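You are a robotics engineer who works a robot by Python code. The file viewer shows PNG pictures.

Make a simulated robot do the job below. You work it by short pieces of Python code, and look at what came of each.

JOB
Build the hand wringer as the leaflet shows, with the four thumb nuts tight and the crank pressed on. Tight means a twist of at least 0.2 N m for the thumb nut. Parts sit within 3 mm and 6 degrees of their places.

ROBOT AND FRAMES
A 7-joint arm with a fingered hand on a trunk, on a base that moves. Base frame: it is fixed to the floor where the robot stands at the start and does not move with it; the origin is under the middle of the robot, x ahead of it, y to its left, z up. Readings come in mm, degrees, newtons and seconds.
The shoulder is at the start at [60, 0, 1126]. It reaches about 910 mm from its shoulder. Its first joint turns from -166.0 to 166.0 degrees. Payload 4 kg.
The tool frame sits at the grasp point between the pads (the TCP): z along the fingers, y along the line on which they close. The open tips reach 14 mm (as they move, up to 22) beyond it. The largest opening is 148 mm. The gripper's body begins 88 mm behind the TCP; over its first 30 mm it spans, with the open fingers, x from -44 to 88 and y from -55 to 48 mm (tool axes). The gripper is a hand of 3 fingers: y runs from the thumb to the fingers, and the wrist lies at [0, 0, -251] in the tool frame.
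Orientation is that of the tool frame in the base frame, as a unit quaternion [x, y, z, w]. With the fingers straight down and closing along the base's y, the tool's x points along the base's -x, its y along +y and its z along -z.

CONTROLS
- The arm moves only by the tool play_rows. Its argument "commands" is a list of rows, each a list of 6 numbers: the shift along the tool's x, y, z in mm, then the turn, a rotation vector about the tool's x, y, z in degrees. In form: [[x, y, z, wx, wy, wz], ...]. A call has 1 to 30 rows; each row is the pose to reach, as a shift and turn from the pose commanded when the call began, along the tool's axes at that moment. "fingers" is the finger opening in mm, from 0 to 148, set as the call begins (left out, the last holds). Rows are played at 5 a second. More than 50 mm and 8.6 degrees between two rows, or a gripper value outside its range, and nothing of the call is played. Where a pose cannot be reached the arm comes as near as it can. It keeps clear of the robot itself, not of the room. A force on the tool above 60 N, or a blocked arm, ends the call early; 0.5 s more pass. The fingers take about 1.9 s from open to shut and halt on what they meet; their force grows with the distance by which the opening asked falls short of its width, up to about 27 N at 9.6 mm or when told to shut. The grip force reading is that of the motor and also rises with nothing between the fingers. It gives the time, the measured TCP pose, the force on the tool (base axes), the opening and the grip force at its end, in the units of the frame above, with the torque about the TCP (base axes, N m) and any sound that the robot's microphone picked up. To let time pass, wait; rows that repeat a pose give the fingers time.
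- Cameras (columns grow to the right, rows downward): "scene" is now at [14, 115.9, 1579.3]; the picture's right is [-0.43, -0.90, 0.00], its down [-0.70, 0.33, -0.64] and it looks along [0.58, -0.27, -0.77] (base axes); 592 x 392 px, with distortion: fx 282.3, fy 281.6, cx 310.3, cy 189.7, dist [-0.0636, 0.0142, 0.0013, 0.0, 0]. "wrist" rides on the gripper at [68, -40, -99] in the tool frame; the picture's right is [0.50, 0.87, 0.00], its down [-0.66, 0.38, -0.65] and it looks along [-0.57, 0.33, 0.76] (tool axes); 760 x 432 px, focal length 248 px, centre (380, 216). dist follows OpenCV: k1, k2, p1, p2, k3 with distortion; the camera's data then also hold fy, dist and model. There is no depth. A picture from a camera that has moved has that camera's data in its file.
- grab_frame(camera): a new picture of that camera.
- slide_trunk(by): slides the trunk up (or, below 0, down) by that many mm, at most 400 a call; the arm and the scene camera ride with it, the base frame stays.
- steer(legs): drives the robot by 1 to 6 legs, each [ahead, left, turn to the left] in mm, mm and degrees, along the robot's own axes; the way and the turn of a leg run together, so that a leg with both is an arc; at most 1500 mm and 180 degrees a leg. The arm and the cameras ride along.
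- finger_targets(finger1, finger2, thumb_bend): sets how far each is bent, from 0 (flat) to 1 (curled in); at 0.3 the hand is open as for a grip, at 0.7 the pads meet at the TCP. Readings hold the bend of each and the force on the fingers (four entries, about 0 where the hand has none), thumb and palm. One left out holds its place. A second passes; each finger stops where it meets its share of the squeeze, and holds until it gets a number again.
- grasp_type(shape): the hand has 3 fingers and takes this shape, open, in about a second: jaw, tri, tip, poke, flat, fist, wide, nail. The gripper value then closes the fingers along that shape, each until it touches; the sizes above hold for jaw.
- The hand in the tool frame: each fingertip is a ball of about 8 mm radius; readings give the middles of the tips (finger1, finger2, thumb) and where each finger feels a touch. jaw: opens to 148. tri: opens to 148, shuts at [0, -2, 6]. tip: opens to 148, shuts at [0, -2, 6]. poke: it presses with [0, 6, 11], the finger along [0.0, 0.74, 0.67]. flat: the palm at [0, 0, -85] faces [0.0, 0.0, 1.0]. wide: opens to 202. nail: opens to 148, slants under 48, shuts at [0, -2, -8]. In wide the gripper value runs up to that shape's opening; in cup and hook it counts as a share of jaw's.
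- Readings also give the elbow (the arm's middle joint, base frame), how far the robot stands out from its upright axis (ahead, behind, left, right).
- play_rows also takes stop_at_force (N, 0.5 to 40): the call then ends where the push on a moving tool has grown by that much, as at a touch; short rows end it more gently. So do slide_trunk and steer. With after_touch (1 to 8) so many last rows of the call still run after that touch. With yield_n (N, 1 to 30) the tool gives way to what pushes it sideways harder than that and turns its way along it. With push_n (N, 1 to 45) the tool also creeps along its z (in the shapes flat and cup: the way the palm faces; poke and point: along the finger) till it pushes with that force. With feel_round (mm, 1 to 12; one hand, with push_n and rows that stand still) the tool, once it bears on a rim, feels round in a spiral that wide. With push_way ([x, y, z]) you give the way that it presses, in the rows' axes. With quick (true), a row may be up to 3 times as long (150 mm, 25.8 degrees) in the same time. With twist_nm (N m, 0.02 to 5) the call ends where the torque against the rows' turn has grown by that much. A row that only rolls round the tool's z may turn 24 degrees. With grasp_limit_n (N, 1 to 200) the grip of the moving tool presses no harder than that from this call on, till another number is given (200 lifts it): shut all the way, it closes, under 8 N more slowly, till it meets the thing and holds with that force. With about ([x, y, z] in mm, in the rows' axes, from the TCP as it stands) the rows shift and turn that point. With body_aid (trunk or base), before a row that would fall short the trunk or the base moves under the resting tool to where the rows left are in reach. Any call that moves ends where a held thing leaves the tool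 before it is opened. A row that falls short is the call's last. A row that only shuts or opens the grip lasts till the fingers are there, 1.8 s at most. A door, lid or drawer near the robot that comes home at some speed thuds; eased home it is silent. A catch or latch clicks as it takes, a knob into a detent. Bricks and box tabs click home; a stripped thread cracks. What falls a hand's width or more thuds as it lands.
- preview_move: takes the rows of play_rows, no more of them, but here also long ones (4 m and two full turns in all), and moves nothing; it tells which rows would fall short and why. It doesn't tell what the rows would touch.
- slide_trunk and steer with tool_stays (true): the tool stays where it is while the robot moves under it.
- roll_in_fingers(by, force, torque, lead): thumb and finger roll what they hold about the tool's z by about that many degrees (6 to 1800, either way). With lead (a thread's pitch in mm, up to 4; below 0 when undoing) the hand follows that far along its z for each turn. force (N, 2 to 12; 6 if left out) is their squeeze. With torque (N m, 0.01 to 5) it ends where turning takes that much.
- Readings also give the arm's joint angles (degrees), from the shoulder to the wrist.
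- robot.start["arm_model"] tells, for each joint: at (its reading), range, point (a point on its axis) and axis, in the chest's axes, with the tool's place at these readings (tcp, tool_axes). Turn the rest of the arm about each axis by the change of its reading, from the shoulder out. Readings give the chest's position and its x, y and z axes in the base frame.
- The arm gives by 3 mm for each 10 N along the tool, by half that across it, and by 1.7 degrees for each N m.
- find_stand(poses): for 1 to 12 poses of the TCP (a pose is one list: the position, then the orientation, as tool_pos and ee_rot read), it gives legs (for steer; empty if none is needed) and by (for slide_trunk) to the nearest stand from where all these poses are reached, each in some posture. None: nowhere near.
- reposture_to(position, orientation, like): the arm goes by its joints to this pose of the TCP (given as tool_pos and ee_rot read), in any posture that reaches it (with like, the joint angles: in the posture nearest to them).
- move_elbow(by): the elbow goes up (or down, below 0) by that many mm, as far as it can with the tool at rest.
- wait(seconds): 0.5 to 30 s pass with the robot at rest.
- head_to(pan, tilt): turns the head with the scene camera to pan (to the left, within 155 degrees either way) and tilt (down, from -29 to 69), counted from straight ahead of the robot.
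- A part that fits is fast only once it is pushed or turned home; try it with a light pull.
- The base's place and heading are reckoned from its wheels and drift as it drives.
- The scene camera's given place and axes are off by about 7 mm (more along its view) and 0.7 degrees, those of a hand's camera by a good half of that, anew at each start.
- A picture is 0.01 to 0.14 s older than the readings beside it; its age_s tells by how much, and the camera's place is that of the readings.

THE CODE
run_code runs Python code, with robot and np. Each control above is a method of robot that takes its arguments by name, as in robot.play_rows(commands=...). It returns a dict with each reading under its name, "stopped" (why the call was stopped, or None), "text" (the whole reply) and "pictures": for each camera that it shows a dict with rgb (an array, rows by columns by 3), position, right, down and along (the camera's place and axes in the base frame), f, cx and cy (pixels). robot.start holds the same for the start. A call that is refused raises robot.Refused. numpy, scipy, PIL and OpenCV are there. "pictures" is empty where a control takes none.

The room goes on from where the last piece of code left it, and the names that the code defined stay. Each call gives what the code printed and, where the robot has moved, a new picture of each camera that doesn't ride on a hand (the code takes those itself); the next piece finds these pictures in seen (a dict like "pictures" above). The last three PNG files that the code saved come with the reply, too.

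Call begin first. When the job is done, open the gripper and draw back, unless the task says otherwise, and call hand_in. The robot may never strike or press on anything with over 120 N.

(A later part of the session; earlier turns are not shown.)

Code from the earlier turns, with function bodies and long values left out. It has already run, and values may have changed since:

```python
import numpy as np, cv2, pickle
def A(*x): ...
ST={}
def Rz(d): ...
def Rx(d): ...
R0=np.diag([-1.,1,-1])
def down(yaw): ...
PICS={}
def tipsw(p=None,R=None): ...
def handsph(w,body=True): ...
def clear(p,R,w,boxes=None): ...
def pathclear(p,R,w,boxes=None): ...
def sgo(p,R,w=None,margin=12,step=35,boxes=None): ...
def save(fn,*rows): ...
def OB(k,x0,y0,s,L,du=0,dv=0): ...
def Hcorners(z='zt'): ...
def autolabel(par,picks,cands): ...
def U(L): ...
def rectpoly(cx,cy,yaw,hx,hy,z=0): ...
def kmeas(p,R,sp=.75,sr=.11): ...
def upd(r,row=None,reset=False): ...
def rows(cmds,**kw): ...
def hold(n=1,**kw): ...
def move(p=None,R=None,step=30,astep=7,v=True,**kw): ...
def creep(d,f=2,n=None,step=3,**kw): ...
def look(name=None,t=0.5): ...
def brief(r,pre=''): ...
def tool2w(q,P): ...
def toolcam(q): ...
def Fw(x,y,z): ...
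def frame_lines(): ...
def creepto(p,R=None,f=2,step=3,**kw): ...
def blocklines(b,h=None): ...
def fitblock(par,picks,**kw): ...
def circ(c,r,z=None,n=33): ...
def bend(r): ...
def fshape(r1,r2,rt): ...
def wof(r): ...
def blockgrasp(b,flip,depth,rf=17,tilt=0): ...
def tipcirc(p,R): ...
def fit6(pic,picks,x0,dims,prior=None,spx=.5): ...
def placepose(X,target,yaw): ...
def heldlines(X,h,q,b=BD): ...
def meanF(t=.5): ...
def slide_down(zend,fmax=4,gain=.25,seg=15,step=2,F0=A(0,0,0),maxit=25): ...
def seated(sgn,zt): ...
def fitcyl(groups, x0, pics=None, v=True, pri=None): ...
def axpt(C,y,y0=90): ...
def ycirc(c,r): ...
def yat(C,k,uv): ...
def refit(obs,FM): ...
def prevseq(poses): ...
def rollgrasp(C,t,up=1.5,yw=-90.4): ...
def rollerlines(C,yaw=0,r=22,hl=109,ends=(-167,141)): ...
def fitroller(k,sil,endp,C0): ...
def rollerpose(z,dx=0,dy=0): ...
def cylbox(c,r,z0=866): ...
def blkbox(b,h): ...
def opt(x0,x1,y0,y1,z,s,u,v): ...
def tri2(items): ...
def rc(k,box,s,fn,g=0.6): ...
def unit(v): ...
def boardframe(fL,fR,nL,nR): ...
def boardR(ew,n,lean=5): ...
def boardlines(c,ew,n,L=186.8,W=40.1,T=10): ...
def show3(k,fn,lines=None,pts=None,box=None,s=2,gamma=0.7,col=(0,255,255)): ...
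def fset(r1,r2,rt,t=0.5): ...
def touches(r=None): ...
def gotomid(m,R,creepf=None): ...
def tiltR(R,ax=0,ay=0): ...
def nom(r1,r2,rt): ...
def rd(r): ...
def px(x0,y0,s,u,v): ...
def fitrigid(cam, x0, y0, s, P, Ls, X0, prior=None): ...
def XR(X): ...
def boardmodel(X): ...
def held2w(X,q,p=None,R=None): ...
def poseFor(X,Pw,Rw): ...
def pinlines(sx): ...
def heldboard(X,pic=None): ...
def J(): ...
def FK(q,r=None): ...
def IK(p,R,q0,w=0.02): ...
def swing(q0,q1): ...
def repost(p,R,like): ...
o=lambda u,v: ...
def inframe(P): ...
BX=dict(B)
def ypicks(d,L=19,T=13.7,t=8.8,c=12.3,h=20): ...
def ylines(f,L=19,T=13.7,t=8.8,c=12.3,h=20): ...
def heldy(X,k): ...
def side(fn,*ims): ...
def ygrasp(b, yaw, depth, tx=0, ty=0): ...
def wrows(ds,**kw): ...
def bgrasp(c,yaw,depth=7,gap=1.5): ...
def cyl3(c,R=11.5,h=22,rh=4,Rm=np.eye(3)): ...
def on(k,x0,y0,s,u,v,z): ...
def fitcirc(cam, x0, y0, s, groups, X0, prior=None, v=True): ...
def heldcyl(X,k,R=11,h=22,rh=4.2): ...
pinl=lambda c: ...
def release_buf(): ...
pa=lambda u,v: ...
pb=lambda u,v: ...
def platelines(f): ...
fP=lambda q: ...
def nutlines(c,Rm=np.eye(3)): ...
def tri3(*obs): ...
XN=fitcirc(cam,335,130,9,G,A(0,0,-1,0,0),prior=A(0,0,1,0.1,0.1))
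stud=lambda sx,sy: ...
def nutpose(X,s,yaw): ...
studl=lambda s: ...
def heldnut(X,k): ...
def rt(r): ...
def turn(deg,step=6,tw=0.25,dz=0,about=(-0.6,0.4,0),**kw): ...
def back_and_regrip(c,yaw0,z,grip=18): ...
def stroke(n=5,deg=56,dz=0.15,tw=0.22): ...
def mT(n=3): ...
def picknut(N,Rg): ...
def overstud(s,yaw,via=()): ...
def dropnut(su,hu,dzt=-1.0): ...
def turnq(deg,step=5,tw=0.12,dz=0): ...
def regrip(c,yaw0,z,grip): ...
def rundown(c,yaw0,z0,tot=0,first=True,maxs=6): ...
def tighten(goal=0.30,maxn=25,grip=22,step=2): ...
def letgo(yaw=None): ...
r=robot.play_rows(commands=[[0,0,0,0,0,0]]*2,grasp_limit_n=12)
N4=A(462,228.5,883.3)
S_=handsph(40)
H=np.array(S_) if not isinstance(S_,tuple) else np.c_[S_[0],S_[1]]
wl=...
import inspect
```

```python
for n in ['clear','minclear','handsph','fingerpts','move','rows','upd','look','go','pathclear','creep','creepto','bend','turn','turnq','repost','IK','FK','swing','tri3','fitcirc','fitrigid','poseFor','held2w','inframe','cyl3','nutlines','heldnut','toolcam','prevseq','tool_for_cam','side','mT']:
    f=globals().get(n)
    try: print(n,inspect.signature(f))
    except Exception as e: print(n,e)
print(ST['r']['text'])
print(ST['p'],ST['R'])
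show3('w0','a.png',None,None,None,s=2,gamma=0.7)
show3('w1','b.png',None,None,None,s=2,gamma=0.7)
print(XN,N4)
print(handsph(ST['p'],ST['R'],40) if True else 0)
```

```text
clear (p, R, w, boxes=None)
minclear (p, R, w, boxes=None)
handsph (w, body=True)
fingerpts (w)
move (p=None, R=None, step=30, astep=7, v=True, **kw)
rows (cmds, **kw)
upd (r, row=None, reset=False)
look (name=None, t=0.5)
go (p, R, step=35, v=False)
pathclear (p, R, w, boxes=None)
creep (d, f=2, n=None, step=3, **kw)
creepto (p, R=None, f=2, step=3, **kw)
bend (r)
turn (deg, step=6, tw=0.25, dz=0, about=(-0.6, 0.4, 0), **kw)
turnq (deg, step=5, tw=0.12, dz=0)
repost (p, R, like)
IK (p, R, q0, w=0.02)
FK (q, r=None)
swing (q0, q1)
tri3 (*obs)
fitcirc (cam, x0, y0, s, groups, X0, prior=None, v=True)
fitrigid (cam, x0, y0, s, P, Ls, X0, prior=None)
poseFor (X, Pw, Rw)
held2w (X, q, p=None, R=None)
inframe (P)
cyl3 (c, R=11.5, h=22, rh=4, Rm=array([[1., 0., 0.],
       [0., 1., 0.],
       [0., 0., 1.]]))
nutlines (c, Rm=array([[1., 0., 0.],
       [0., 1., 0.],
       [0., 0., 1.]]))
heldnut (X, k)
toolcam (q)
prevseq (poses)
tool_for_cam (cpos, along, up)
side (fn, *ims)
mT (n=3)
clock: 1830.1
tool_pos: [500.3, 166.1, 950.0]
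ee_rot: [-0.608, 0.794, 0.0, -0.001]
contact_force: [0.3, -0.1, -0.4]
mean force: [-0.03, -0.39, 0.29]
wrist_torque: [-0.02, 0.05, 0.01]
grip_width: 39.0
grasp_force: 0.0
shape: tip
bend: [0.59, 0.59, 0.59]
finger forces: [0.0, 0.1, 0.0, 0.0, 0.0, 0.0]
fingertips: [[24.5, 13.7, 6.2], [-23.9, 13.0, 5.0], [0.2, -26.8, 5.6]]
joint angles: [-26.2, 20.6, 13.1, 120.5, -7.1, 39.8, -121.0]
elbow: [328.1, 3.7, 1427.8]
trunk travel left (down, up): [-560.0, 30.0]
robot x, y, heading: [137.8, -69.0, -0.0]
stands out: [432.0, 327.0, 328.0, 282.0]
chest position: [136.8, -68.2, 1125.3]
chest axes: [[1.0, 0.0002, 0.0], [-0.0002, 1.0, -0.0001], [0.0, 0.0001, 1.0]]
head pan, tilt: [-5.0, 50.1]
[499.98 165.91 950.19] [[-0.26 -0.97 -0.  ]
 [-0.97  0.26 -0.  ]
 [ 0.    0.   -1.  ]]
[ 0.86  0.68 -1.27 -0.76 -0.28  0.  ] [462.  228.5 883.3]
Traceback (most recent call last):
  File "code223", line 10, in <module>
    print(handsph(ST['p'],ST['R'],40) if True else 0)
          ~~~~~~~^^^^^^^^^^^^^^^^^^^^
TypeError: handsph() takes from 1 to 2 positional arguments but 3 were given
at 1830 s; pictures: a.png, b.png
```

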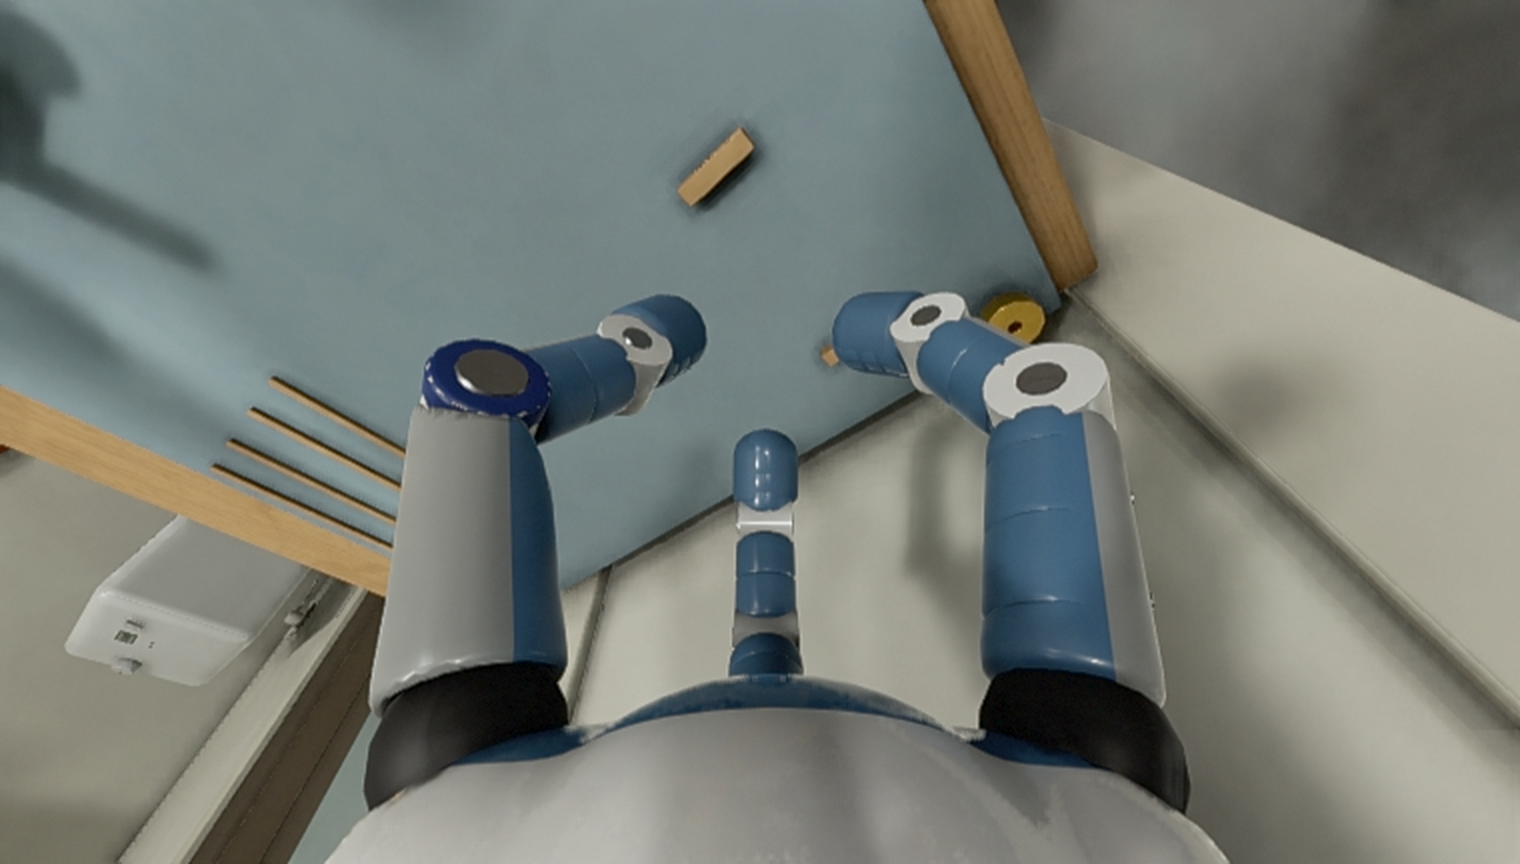

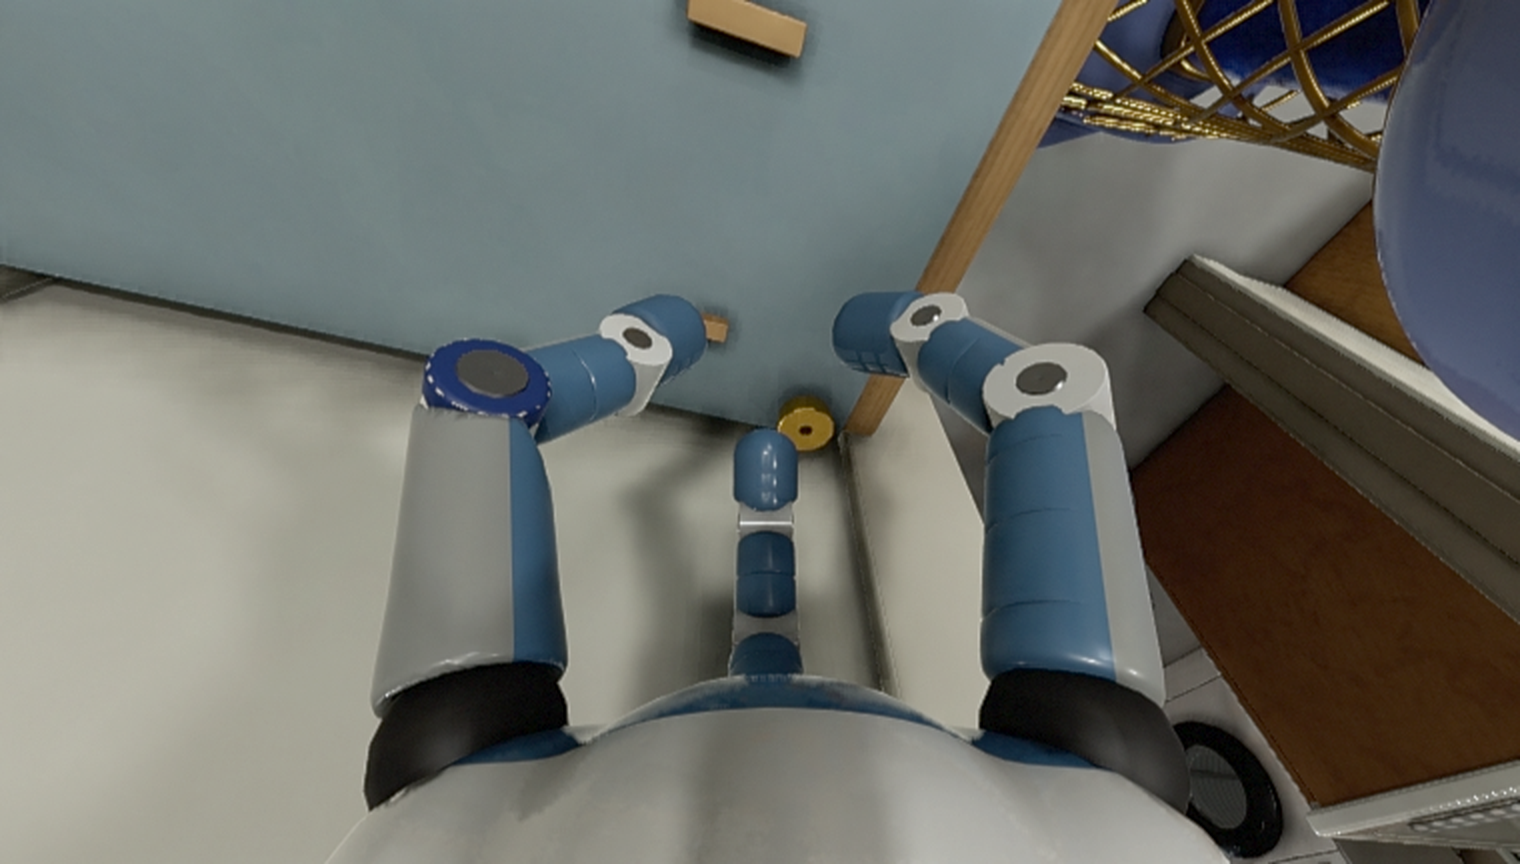

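```python
hs=handsph(36)
print(type(hs), [np.array(h).shape for h in hs] if isinstance(hs,tuple) else np.array(hs).shape)
np.set_printoptions(linewidth=200,suppress=True,precision=1)
print(hs)
for L in nutlines(A(0,0,0)): print(np.array(L).min(0),np.array(L).max(0))
for k in ('w0','w1'): print(k,PICS[k]['position'])
V=lambda x,y:[A(x,y,z) for z in np.linspace(864,1100,30)]
Ls=[V(434,246),V(434,259),[A(x,259,864) for x in np.linspace(434,800,30)],[A(x,246,864) for x in np.linspace(415,800,30)]]
show3('w0','a.png',Ls,None,(440,100,760,380),s=4,gamma=0.7)
show3('w1','b.png',Ls,None,(300,150,520,380),s=5,gamma=0.7)
```

```text
<class 'numpy.ndarray'> (105, 4)
[[  35.5   20.5  -88.    12. ]
 [  38.5   22.2  -76.2   11.6]
 [  41.5   23.9  -64.3   11.2]
 [  44.5   25.7  -52.5   10.9]
 [  47.5   27.4  -40.6   10.5]
 [  47.5   27.4  -40.6   10.5]
 [  43.5   25.1  -34.    10.2]
 [  39.5   22.8  -27.3   10. ]
 [  35.5   20.5  -20.6    9.8]
 [  31.5   18.2  -14.     9.5]
 [  31.5   18.2  -14.     9.5]
 [  29.3   16.9   -9.     9.1]
 [  27.    15.6   -4.     8.8]
 [  24.8   14.3    1.     8.4]
 [  22.5   13.     6.     8. ]
 [ -35.5   20.5  -88.    12. ]
 [ -38.5   22.2  -76.2   11.6]
 [ -41.5   23.9  -64.3   11.2]
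 [ -44.5   25.7  -52.5   10.9]
 [ -47.5   27.4  -40.6   10.5]
 [ -47.5   27.4  -40.6   10.5]
 [ -43.5   25.1  -34.    10.2]
 [ -39.5   22.8  -27.3   10. ]
 [ -35.5   20.5  -20.6    9.8]
 [ -31.5   18.2  -14.     9.5]
 [ -31.5   18.2  -14.     9.5]
 [ -29.3   16.9   -9.     9.1]
 [ -27.    15.6   -4.     8.8]
 [ -24.8   14.3    1.     8.4]
 [ -22.5   13.     6.     8. ]
 [   0.   -41.   -88.    12. ]
 [   0.   -44.5  -76.2   11.6]
 [   0.   -47.9  -64.3   11.2]
 [   0.   -51.3  -52.5   10.9]
 [   0.   -54.8  -40.6   10.5]
 [   0.   -54.8  -40.6   10.5]
 [   0.   -50.2  -34.    10.2]
 [   0.   -45.6  -27.3   10. ]
 [   0.   -41.   -20.6    9.8]
 [   0.   -36.4  -14.     9.5]
 [   0.   -36.4  -14.     9.5]
 [   0.   -33.8   -9.     9.1]
 [   0.   -31.2   -4.     8.8]
 [   0.   -28.6    1.     8.4]
 [   0.   -26.     6.     8. ]
 [  40.     0.   -96.     9. ]
 [  37.6   13.7  -96.     9. ]
 [  30.6   25.7  -96.     9. ]
 [  20.    34.6  -96.     9. ]
 [   6.9   39.4  -96.     9. ]
 [  -6.9   39.4  -96.     9. ]
 [ -20.    34.6  -96.     9. ]
 [ -30.6   25.7  -96.     9. ]
 [ -37.6   13.7  -96.     9. ]
 [ -40.     0.   -96.     9. ]
 [ -37.6  -13.7  -96.     9. ]
 [ -30.6  -25.7  -96.     9. ]
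 [ -20.   -34.6  -96.     9. ]
 [  -6.9  -39.4  -96.     9. ]
 [   6.9  -39.4  -96.     9. ]
 [  20.   -34.6  -96.     9. ]
 [  30.6  -25.7  -96.     9. ]
 [  37.6  -13.7  -96.     9. ]
 [  40.     0.  -110.     9. ]
 [  37.6   13.7 -110.     9. ]
 [  30.6   25.7 -110.     9. ]
 [  20.    34.6 -110.     9. ]
 [   6.9   39.4 -110.     9. ]
 [  -6.9   39.4 -110.     9. ]
 [ -20.    34.6 -110.     9. ]
 [ -30.6   25.7 -110.     9. ]
 [ -37.6   13.7 -110.     9. ]
 [ -40.     0.  -110.     9. ]
 [ -37.6  -13.7 -110.     9. ]
 [ -30.6  -25.7 -110.     9. ]
 [ -20.   -34.6 -110.     9. ]
 [  -6.9  -39.4 -110.     9. ]
 [   6.9  -39.4 -110.     9. ]
 [  20.   -34.6 -110.     9. ]
 [  30.6  -25.7 -110.     9. ]
 [  37.6  -13.7 -110.     9. ]
 [  40.     0.  -128.     9. ]
 [  37.6   13.7 -128.     9. ]
 [  30.6   25.7 -128.     9. ]
 [  20.    34.6 -128.     9. ]
 [   6.9   39.4 -128.     9. ]
 [  -6.9   39.4 -128.     9. ]
 [ -20.    34.6 -128.     9. ]
 [ -30.6   25.7 -128.     9. ]
 [ -37.6   13.7 -128.     9. ]
 [ -40.     0.  -128.     9. ]
 [ -37.6  -13.7 -128.     9. ]
 [ -30.6  -25.7 -128.     9. ]
 [ -20.   -34.6 -128.     9. ]
 [  -6.9  -39.4 -128.     9. ]
 [   6.9  -39.4 -128.     9. ]
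 [  20.   -34.6 -128.     9. ]
 [  30.6  -25.7 -128.     9. ]
 [  37.6  -13.7 -128.     9. ]
 [   0.     0.  -150.    42. ]
 [   0.     0.  -175.    42. ]
 [   0.     0.  -200.    42. ]
 [   0.     0.  -225.    42. ]
 [   0.     0.  -251.    46. ]
 [  77.   -45.  -110.    24. ]]
[-13. -13.   0.] [13. 13.  0.]
[-3.2 -3.2  0. ] [3.2 3.2 0. ]
[-13.  -13.  -10.5] [ 13.   13.  -10.5]
w0 [ 478.5   66.8 1086. ]
w1 [ 522.8   88.  1057.4]
at 1830 s; pictures: a.png, b.png
```

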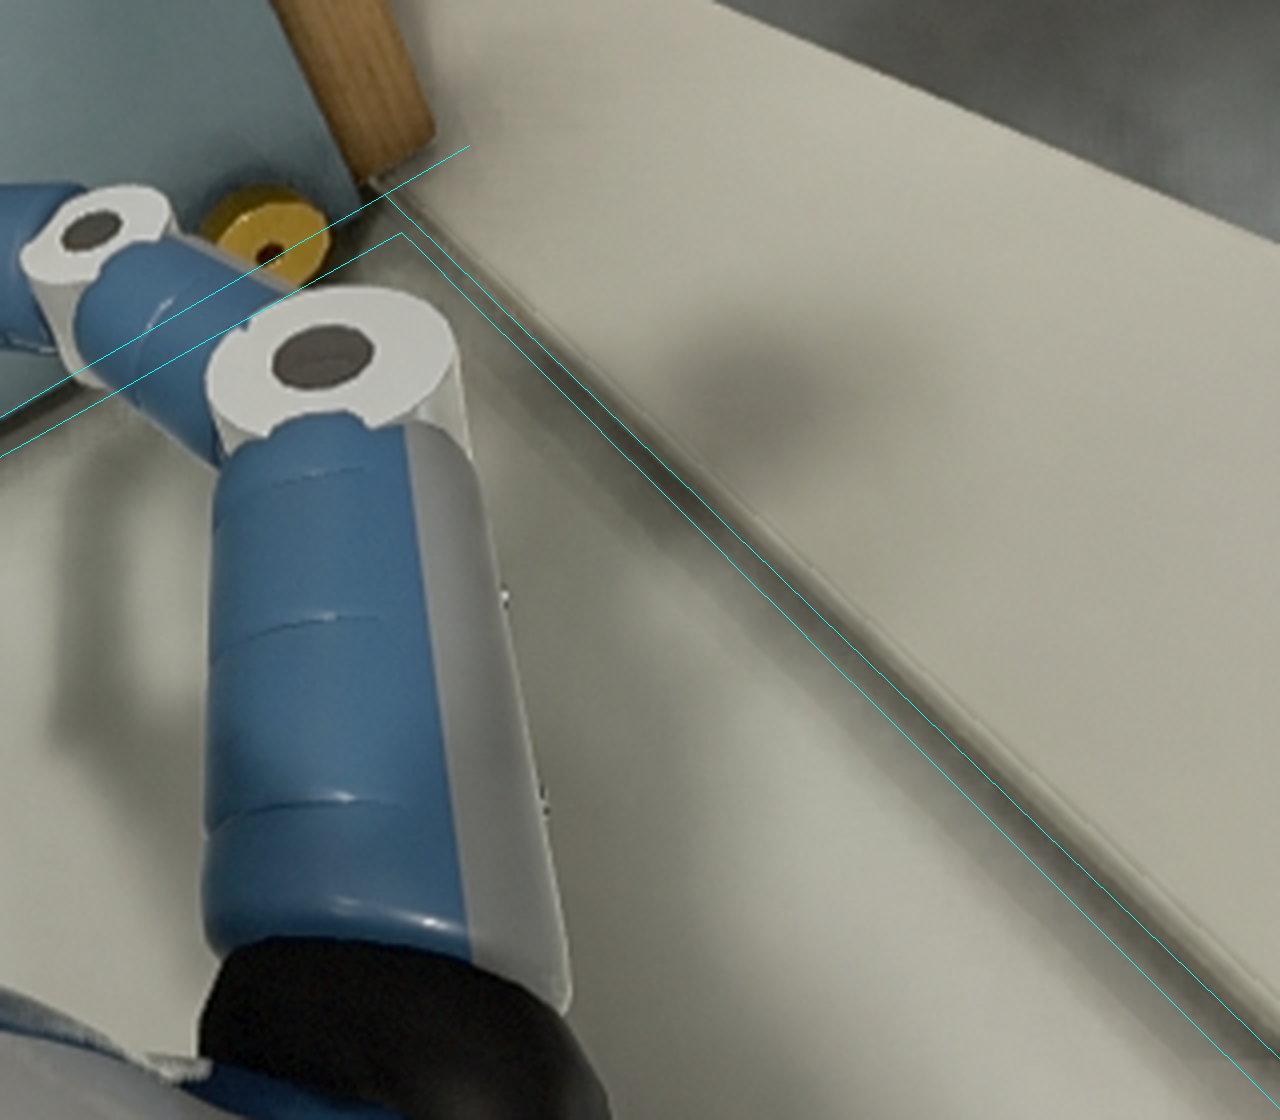

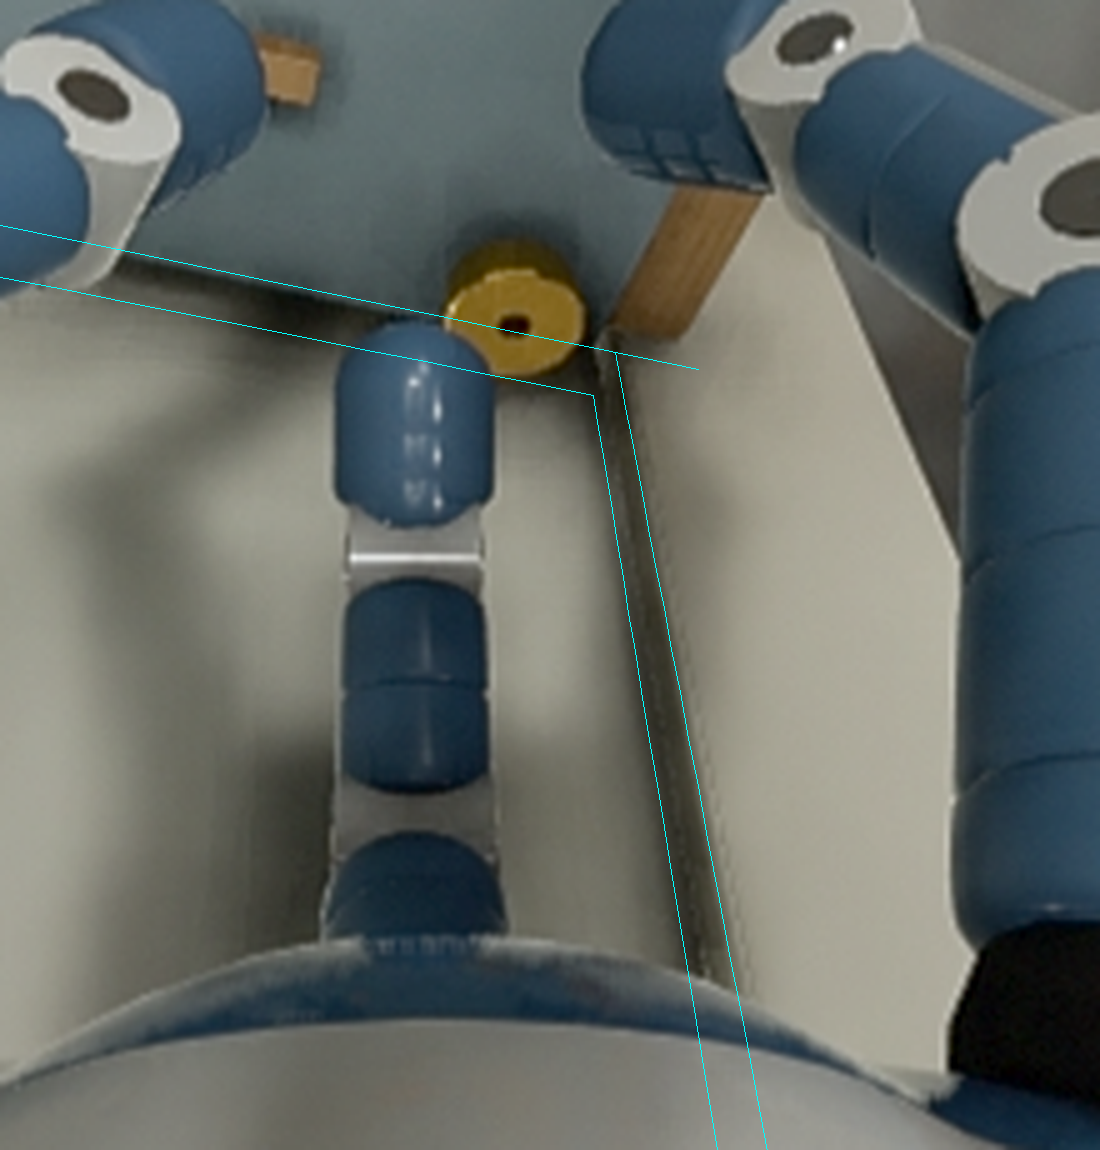

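```python
np.set_printoptions(precision=2)
print([ (r,round(float(bend(r)),3)) for r in (30,26,21,15,8,0)])
print(robot.start['arm_model'] if False else [ (j['range']) for j in robot.start['arm_model']['joints']] if 'joints' in robot.start['arm_model'] else robot.start['arm_model'])
for b in (0.7,0.76,0.82,0.9):
    r=robot.finger_targets(finger1=b); upd(r); r=robot.wait(seconds=0.5); upd(r); print(b,r['bend'],r['fingertips'],r['finger forces'])
look('t0'); show3('t0','a.png',s=2)
```

```text
[(30, 0.581), (26, 0.603), (21, 0.63), (15, 0.662), (8, 0.7), (0, 0.743)]
{'at': [-14.4, -20.23, -49.56, 107.19, -15.29, 86.39, -122.36], 'range': [[-164.0, 164.0], [-84.0, 118.0], [-147.0, 147.0], [2.0, 147.0], [-164.0, 164.0], [-115.0, 115.0], [-172.0, 172.0]], 'point': [[60.0, 0.0, -161.7], [60.0, 0.0, 0.2], [26.2, -8.7, 94.9], [-24.3, -50.4, 324.2], [59.7, -115.0, 352.8], [245.1, -232.5, 339.0], [245.1, -232.5, 269.0]], 'axis': [[0.0, 0.0, -1.0], [-0.2487, 0.9686, 0.0], [-0.3349, -0.086, 0.9383], [0.5304, 0.8058, 0.2632], [0.843, -0.5343, -0.0631], [0.5353, 0.8446, 0.0001], [-0.0001, 0.0002, -1.0]], 'slides': [False, False, False, False, False, False, False], 'tcp': [245.0, -232.4, 88.3], 'tool_axes': [[-1.0, 0.0001, 0.0001], [0.0001, 1.0, 0.0002], [-0.0001, 0.0002, -1.0]]}
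0.7 [0.7, 0.59, 0.59] [[6.1, 4.8, 6.1], [-23.9, 13.0, 5.0], [-0.3, -27.7, 5.9]] [0.0, 0.0, 0.1, 0.1, 0.0, 0.1]
0.76 [0.76, 0.59, 0.6] [[-1.8, -1.0, -1.5], [-23.9, 13.0, 5.0], [-0.3, -27.7, 5.9]] [0.0, 0.1, 0.1, 0.0, 0.0, 0.1]
0.82 [0.82, 0.59, 0.6] [[-9.4, -4.7, -12.1], [-23.9, 13.0, 5.0], [-0.5, -27.3, 6.0]] [0.0, 0.0, 0.1, 0.0, 0.1, 0.0]
0.9 [0.9, 0.59, 0.36] [[-15.2, -9.5, -27.4], [-23.9, 13.0, 5.0], [0.3, -27.4, 6.1]] [0.0, 0.1, 0.1, 0.0, 0.0, 0.0]
at 1837 s; pictures: scene, a.png
```

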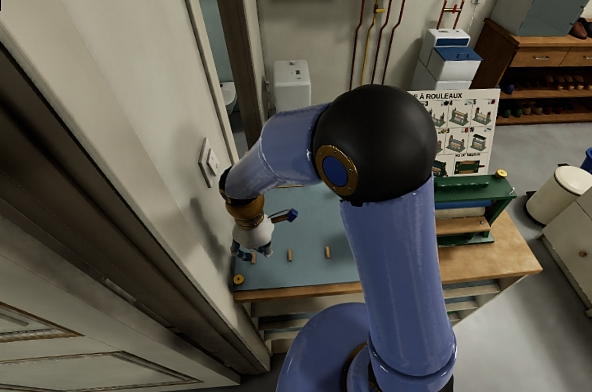

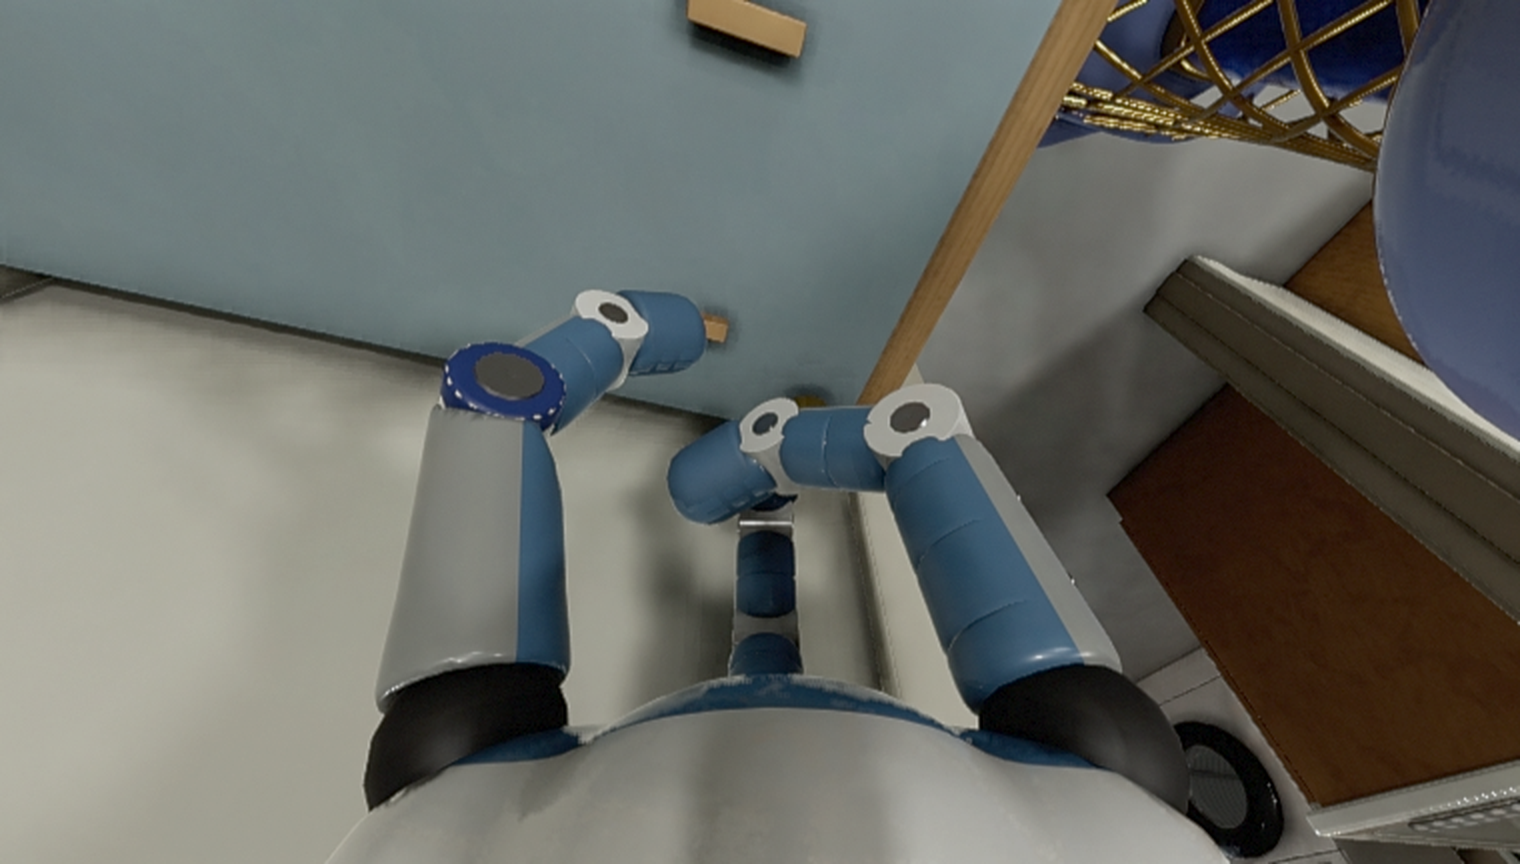

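```python
r=robot.play_rows(commands=[[0,0,0,0,0,0]]*5,fingers=44); upd(r); print(r['bend'],r['fingertips'])
BX['wall']=([380,252,0],[800,400,2500]); BX['trimN']=([300,240,0],[435,400,2500]); BX['trimF']=([796,240,0],[890,400,2500])
def pinchpose(N,th,yaw=-60,rr=23.5,zc=880.5):
    R=Rx(th)@down(yaw); return A(N[0],N[1],zc)-R@A(-0.433*rr,-0.25*rr,6),R
q=np.array(ST['r']['joint_angles'] if 'joint_angles' in ST['r'] else ST['r']['joint angles'])
for th in (45,50,55):
    pP,RP=pinchpose(N4,th)
    print(th,pP,pP+RP@A(0,0,-251),IK(pP,RP,A(-26,21,13,120,-7,40,14)))
pP,RP=pinchpose(N4,50)
print(prevseq([(A(500,140,980),down(75)),(A(500,140,980),down(10)),(A(500,140,980),down(-60)),(A(480,170,960),RP),(pP+A(0,-30,25),RP),(pP,RP)]))
```

```text
[0.58, 0.58, 0.58] [[25.8, 14.8, 7.3], [-25.8, 14.9, 5.8], [0.4, -30.4, 5.6]]
45 [462.   232.57 893.05] [ 462.     55.08 1070.53] (array([ -19.16,   33.53,    6.19,  139.4 ,  108.01,   39.21, -111.79]), np.float64(0.0023426555442623656))
50 [462.   231.46 893.36] [ 462.     39.18 1054.7 ] (array([ -17.48,   36.48,    4.84,  139.95,  109.08,   46.03, -116.7 ]), np.float64(0.0019590521565931805))
55 [462.   230.32 893.57] [ 462.     24.72 1037.53] (array([ -15.86,   39.89,    3.62,  140.  ,  109.06,   52.76, -120.73]), np.float64(0.0016552777198038577))
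every row is in reach
at 1840 s; pictures: scene
```

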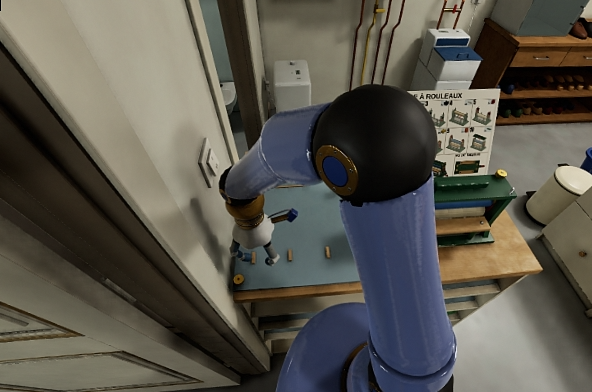

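```python
sgo(A(500,130,980),down(75)); sgo(A(500,130,980),down(10)); sgo(A(500,130,980),down(-60)); J()
sgo(A(480,160,965),Rx(25)@down(-60)); J()
sgo(pP+A(0,-45,45),RP); J()
look('w2')
Ls=[V(435,240),V(435,252)]+nutlines(N4)
show3('w2','a.png',Ls,None,None,s=2,gamma=0.7)
print(ST['r']['elbow'])
```

```text
joints [-41.  14.  -9. 123.   3.  43.   0.] turn [230.0, -230.0] elbow [ 286.    5. 1446.]
joints [-21.  12.   3. 136.  48.  30. -48.] turn [230.0, -130.0] elbow [ 296.  -28. 1446.]
joints [  -6.   26.    8.  144.   94.   45. -107.] turn [280.0, -60.0] elbow [ 377.  -46. 1408.]
[377.1, -45.6, 1408.2]
at 1849 s; pictures: scene, a.png
```

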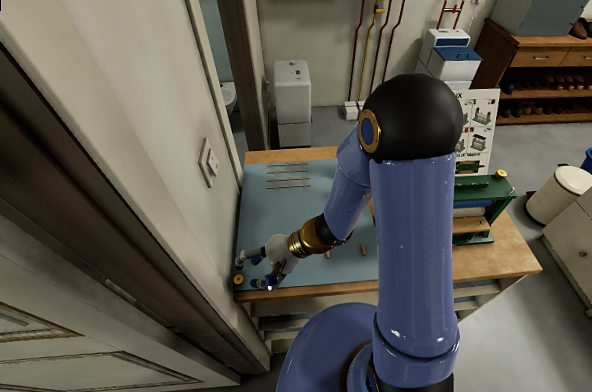

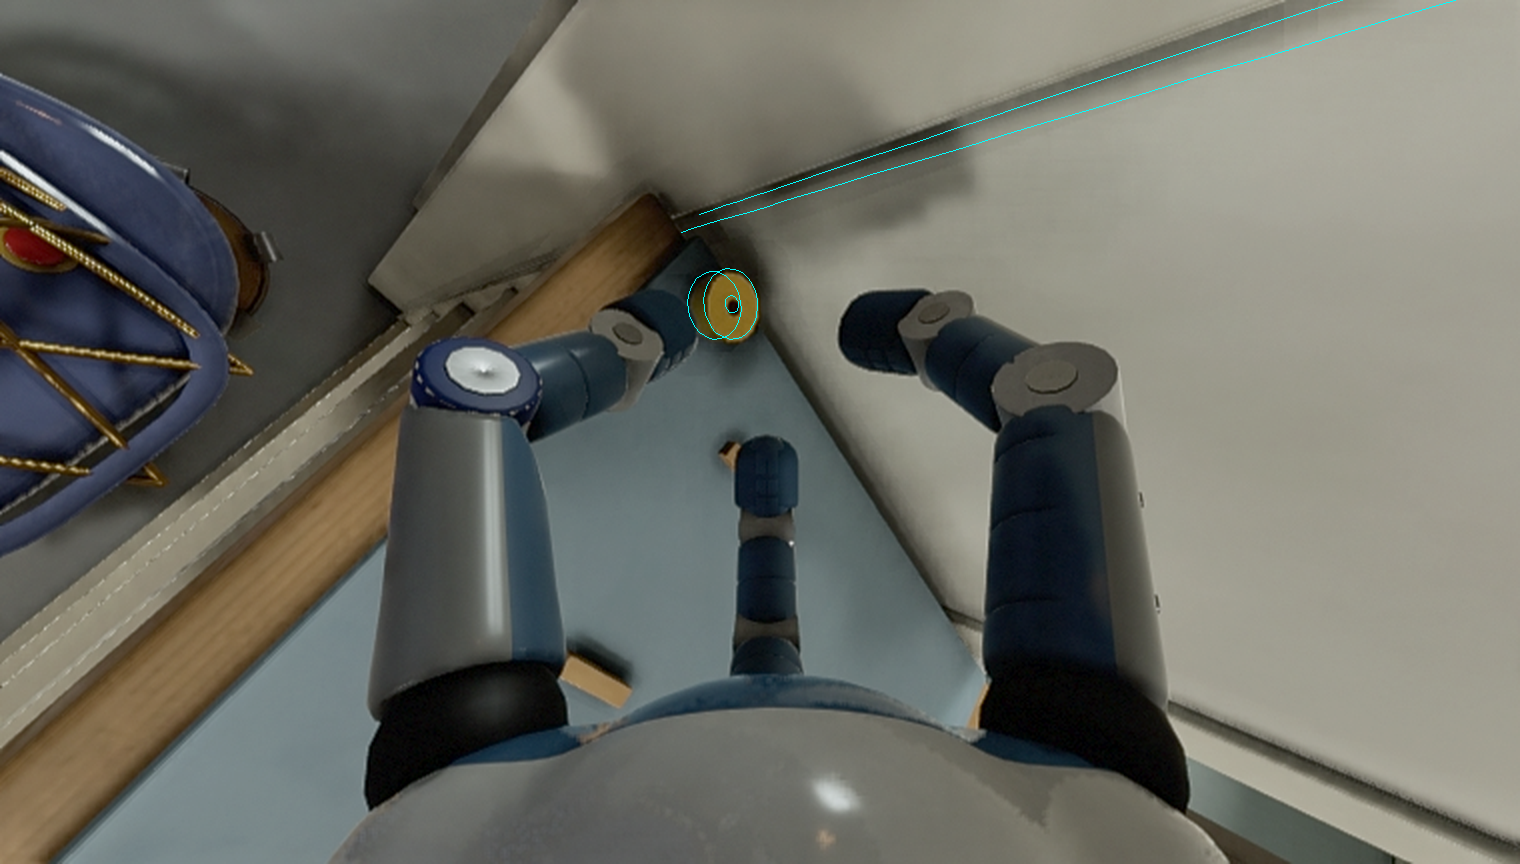

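```python
show3('w2','a.png',nutlines(N4),None,(310,85,410,185),s=9,gamma=0.6)
show3('w1','b.png',nutlines(N4),None,(360,170,440,250),s=9,gamma=0.6)
```

```text
at 1849 s; pictures: a.png, b.png
```

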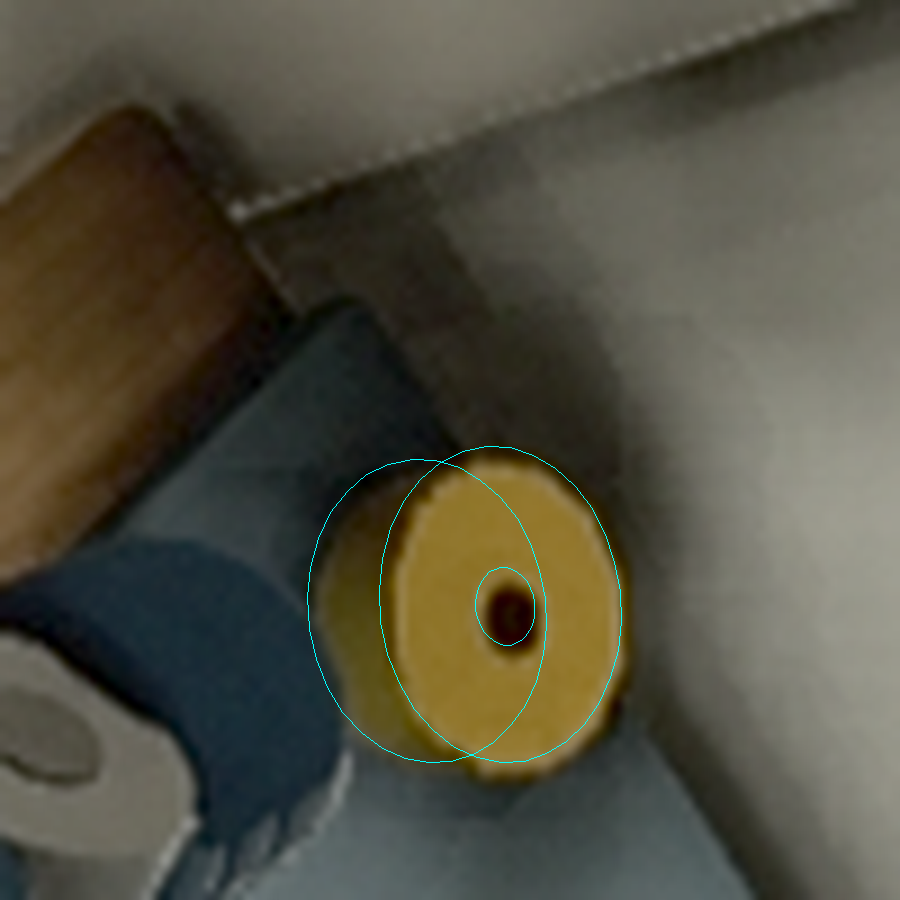

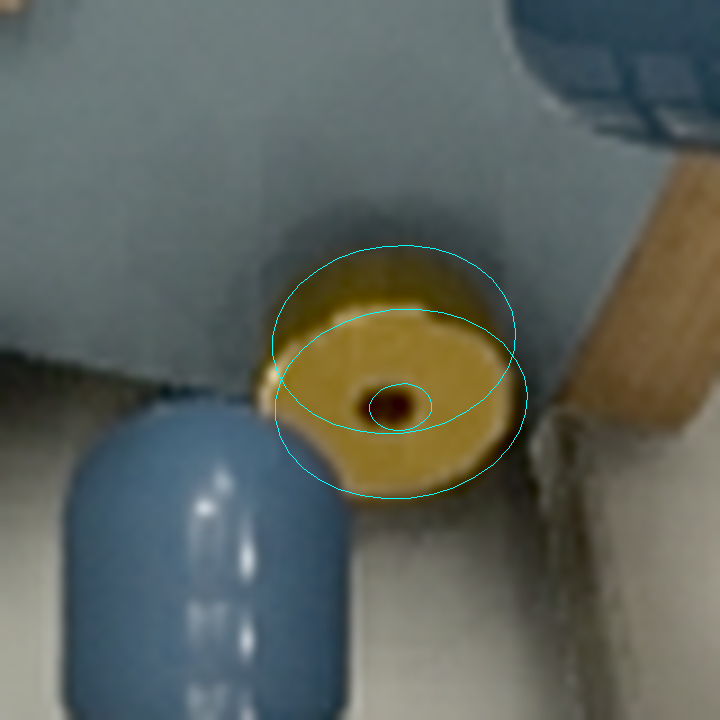

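```python
print(on('w2',310,85,9,512,620,883.3), on('w1',360,170,9,386,405,883.3), tri3(('w2',310,85,9,512,620),('w1',360,170,9,386,405)))
print('trim corner',tri3(('w2',310,85,9,237,212),('w1',360,170,9,560,412)))
N4=(on('w2',310,85,9,512,620,883.3)+on('w1',360,170,9,386,405,883.3))/2
pP,RP=pinchpose(N4,50)
r=robot.finger_targets(finger1=0.93); upd(r); r=robot.wait(seconds=0.6); upd(r); print(r['bend'],r['fingertips'])
move(pP+A(0,-18,24),RP,step=12,v=False); rd(ST['r'])
look('w3'); show3('w3','a.png',nutlines(N4),None,(200,80,560,330),s=4,gamma=0.6)
print(tipsw())
```

```text
[463.47 228.66 882.97] [0.15, 0.15]
[463.26 228.28 883.3 ] [463.58 228.58 883.3 ] [463.47 228.66 882.97]
[431.65 249.56 850.99] [0.49, 0.49]
trim corner [431.65 249.56 850.99]
[0.82, 0.58, 0.58] [[-6.9, -3.6, -13.7], [-25.8, 14.9, 5.8], [0.4, -30.4, 5.6]]
None [461.4 212.8 917.2] [[-17.6, -10.4, -31.0], [-25.8, 14.9, 5.8], [0.4, -30.4, 5.6]] [0.0, 0.1, 0.0, 0.0, 0.1, 0.0] [0.8, 0.8, -1.2]
[]
[[462.25 175.02 922.68]
 [488.39 208.2  902.29]
 [436.06 207.98 902.4 ]]
at 1852 s; pictures: scene, a.png
```

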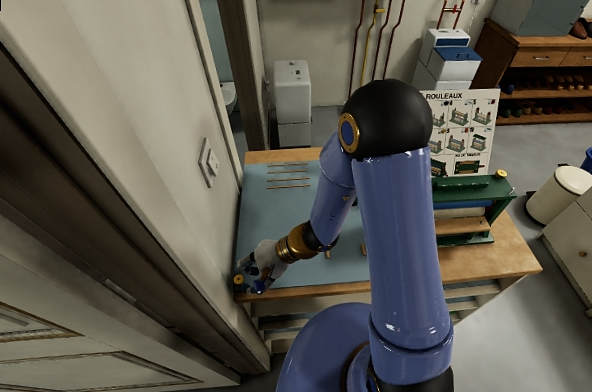

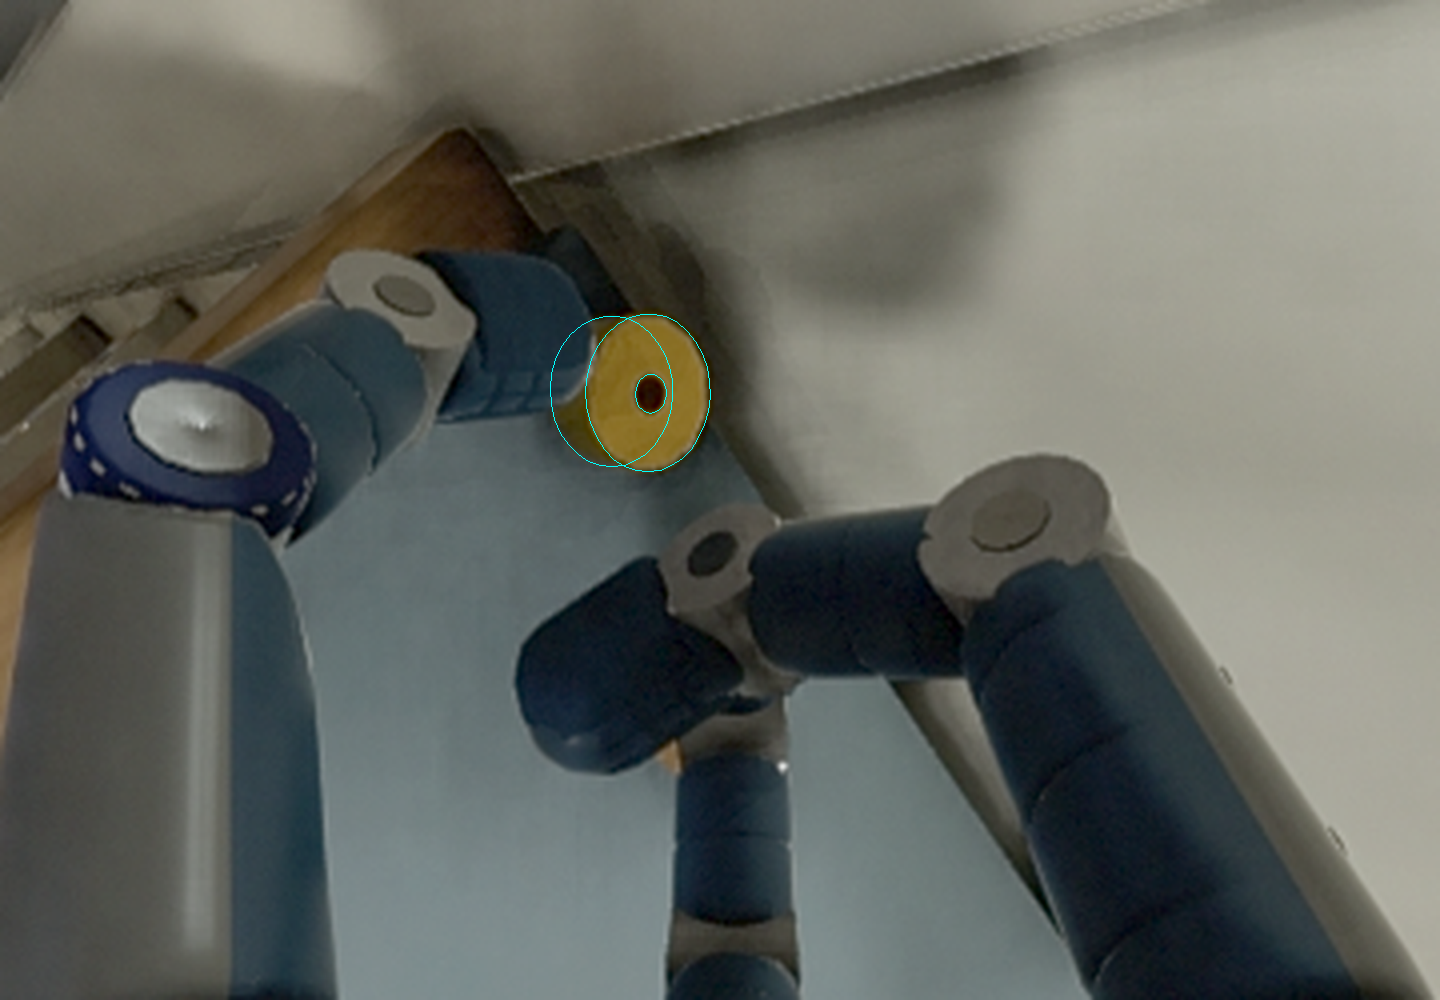

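```python
pP=pP+A(0,1.0,0)
creepto(pP+A(0,-2,8),RP,2.0,2.5); rd(ST['r']); 
if not ST['r']['stopped']:
    creepto(pP,RP,2.0,1.5); rd(ST['r'])
print(tipsw(),ST['mp']-pP)
look('w4'); show3('w4','a.png',nutlines(N4),None,(200,80,560,330),s=4,gamma=0.6)
```

```text
None [463.5 230.8 901.9] [[-17.6, -10.6, -32.7], [-25.8, 14.9, 5.8], [0.4, -30.4, 5.6]] [0.0, 0.0, 0.0, 0.0, 0.1, 0.0] [-2.0, -0.2, -0.3]
[]
None [464.4 232.9 894. ] [[-17.6, -10.6, -32.7], [-25.8, 14.9, 5.8], [0.4, -30.4, 5.6]] [0.0, 0.1, 0.0, 0.0, 0.1, 0.0] [-0.1, -0.3, -0.6]
[]
[[463.26 194.23 898.74]
 [489.42 227.39 878.35]
 [437.09 227.2  878.49]] [0.98 0.51 0.64]
at 1857 s; pictures: scene, a.png
```

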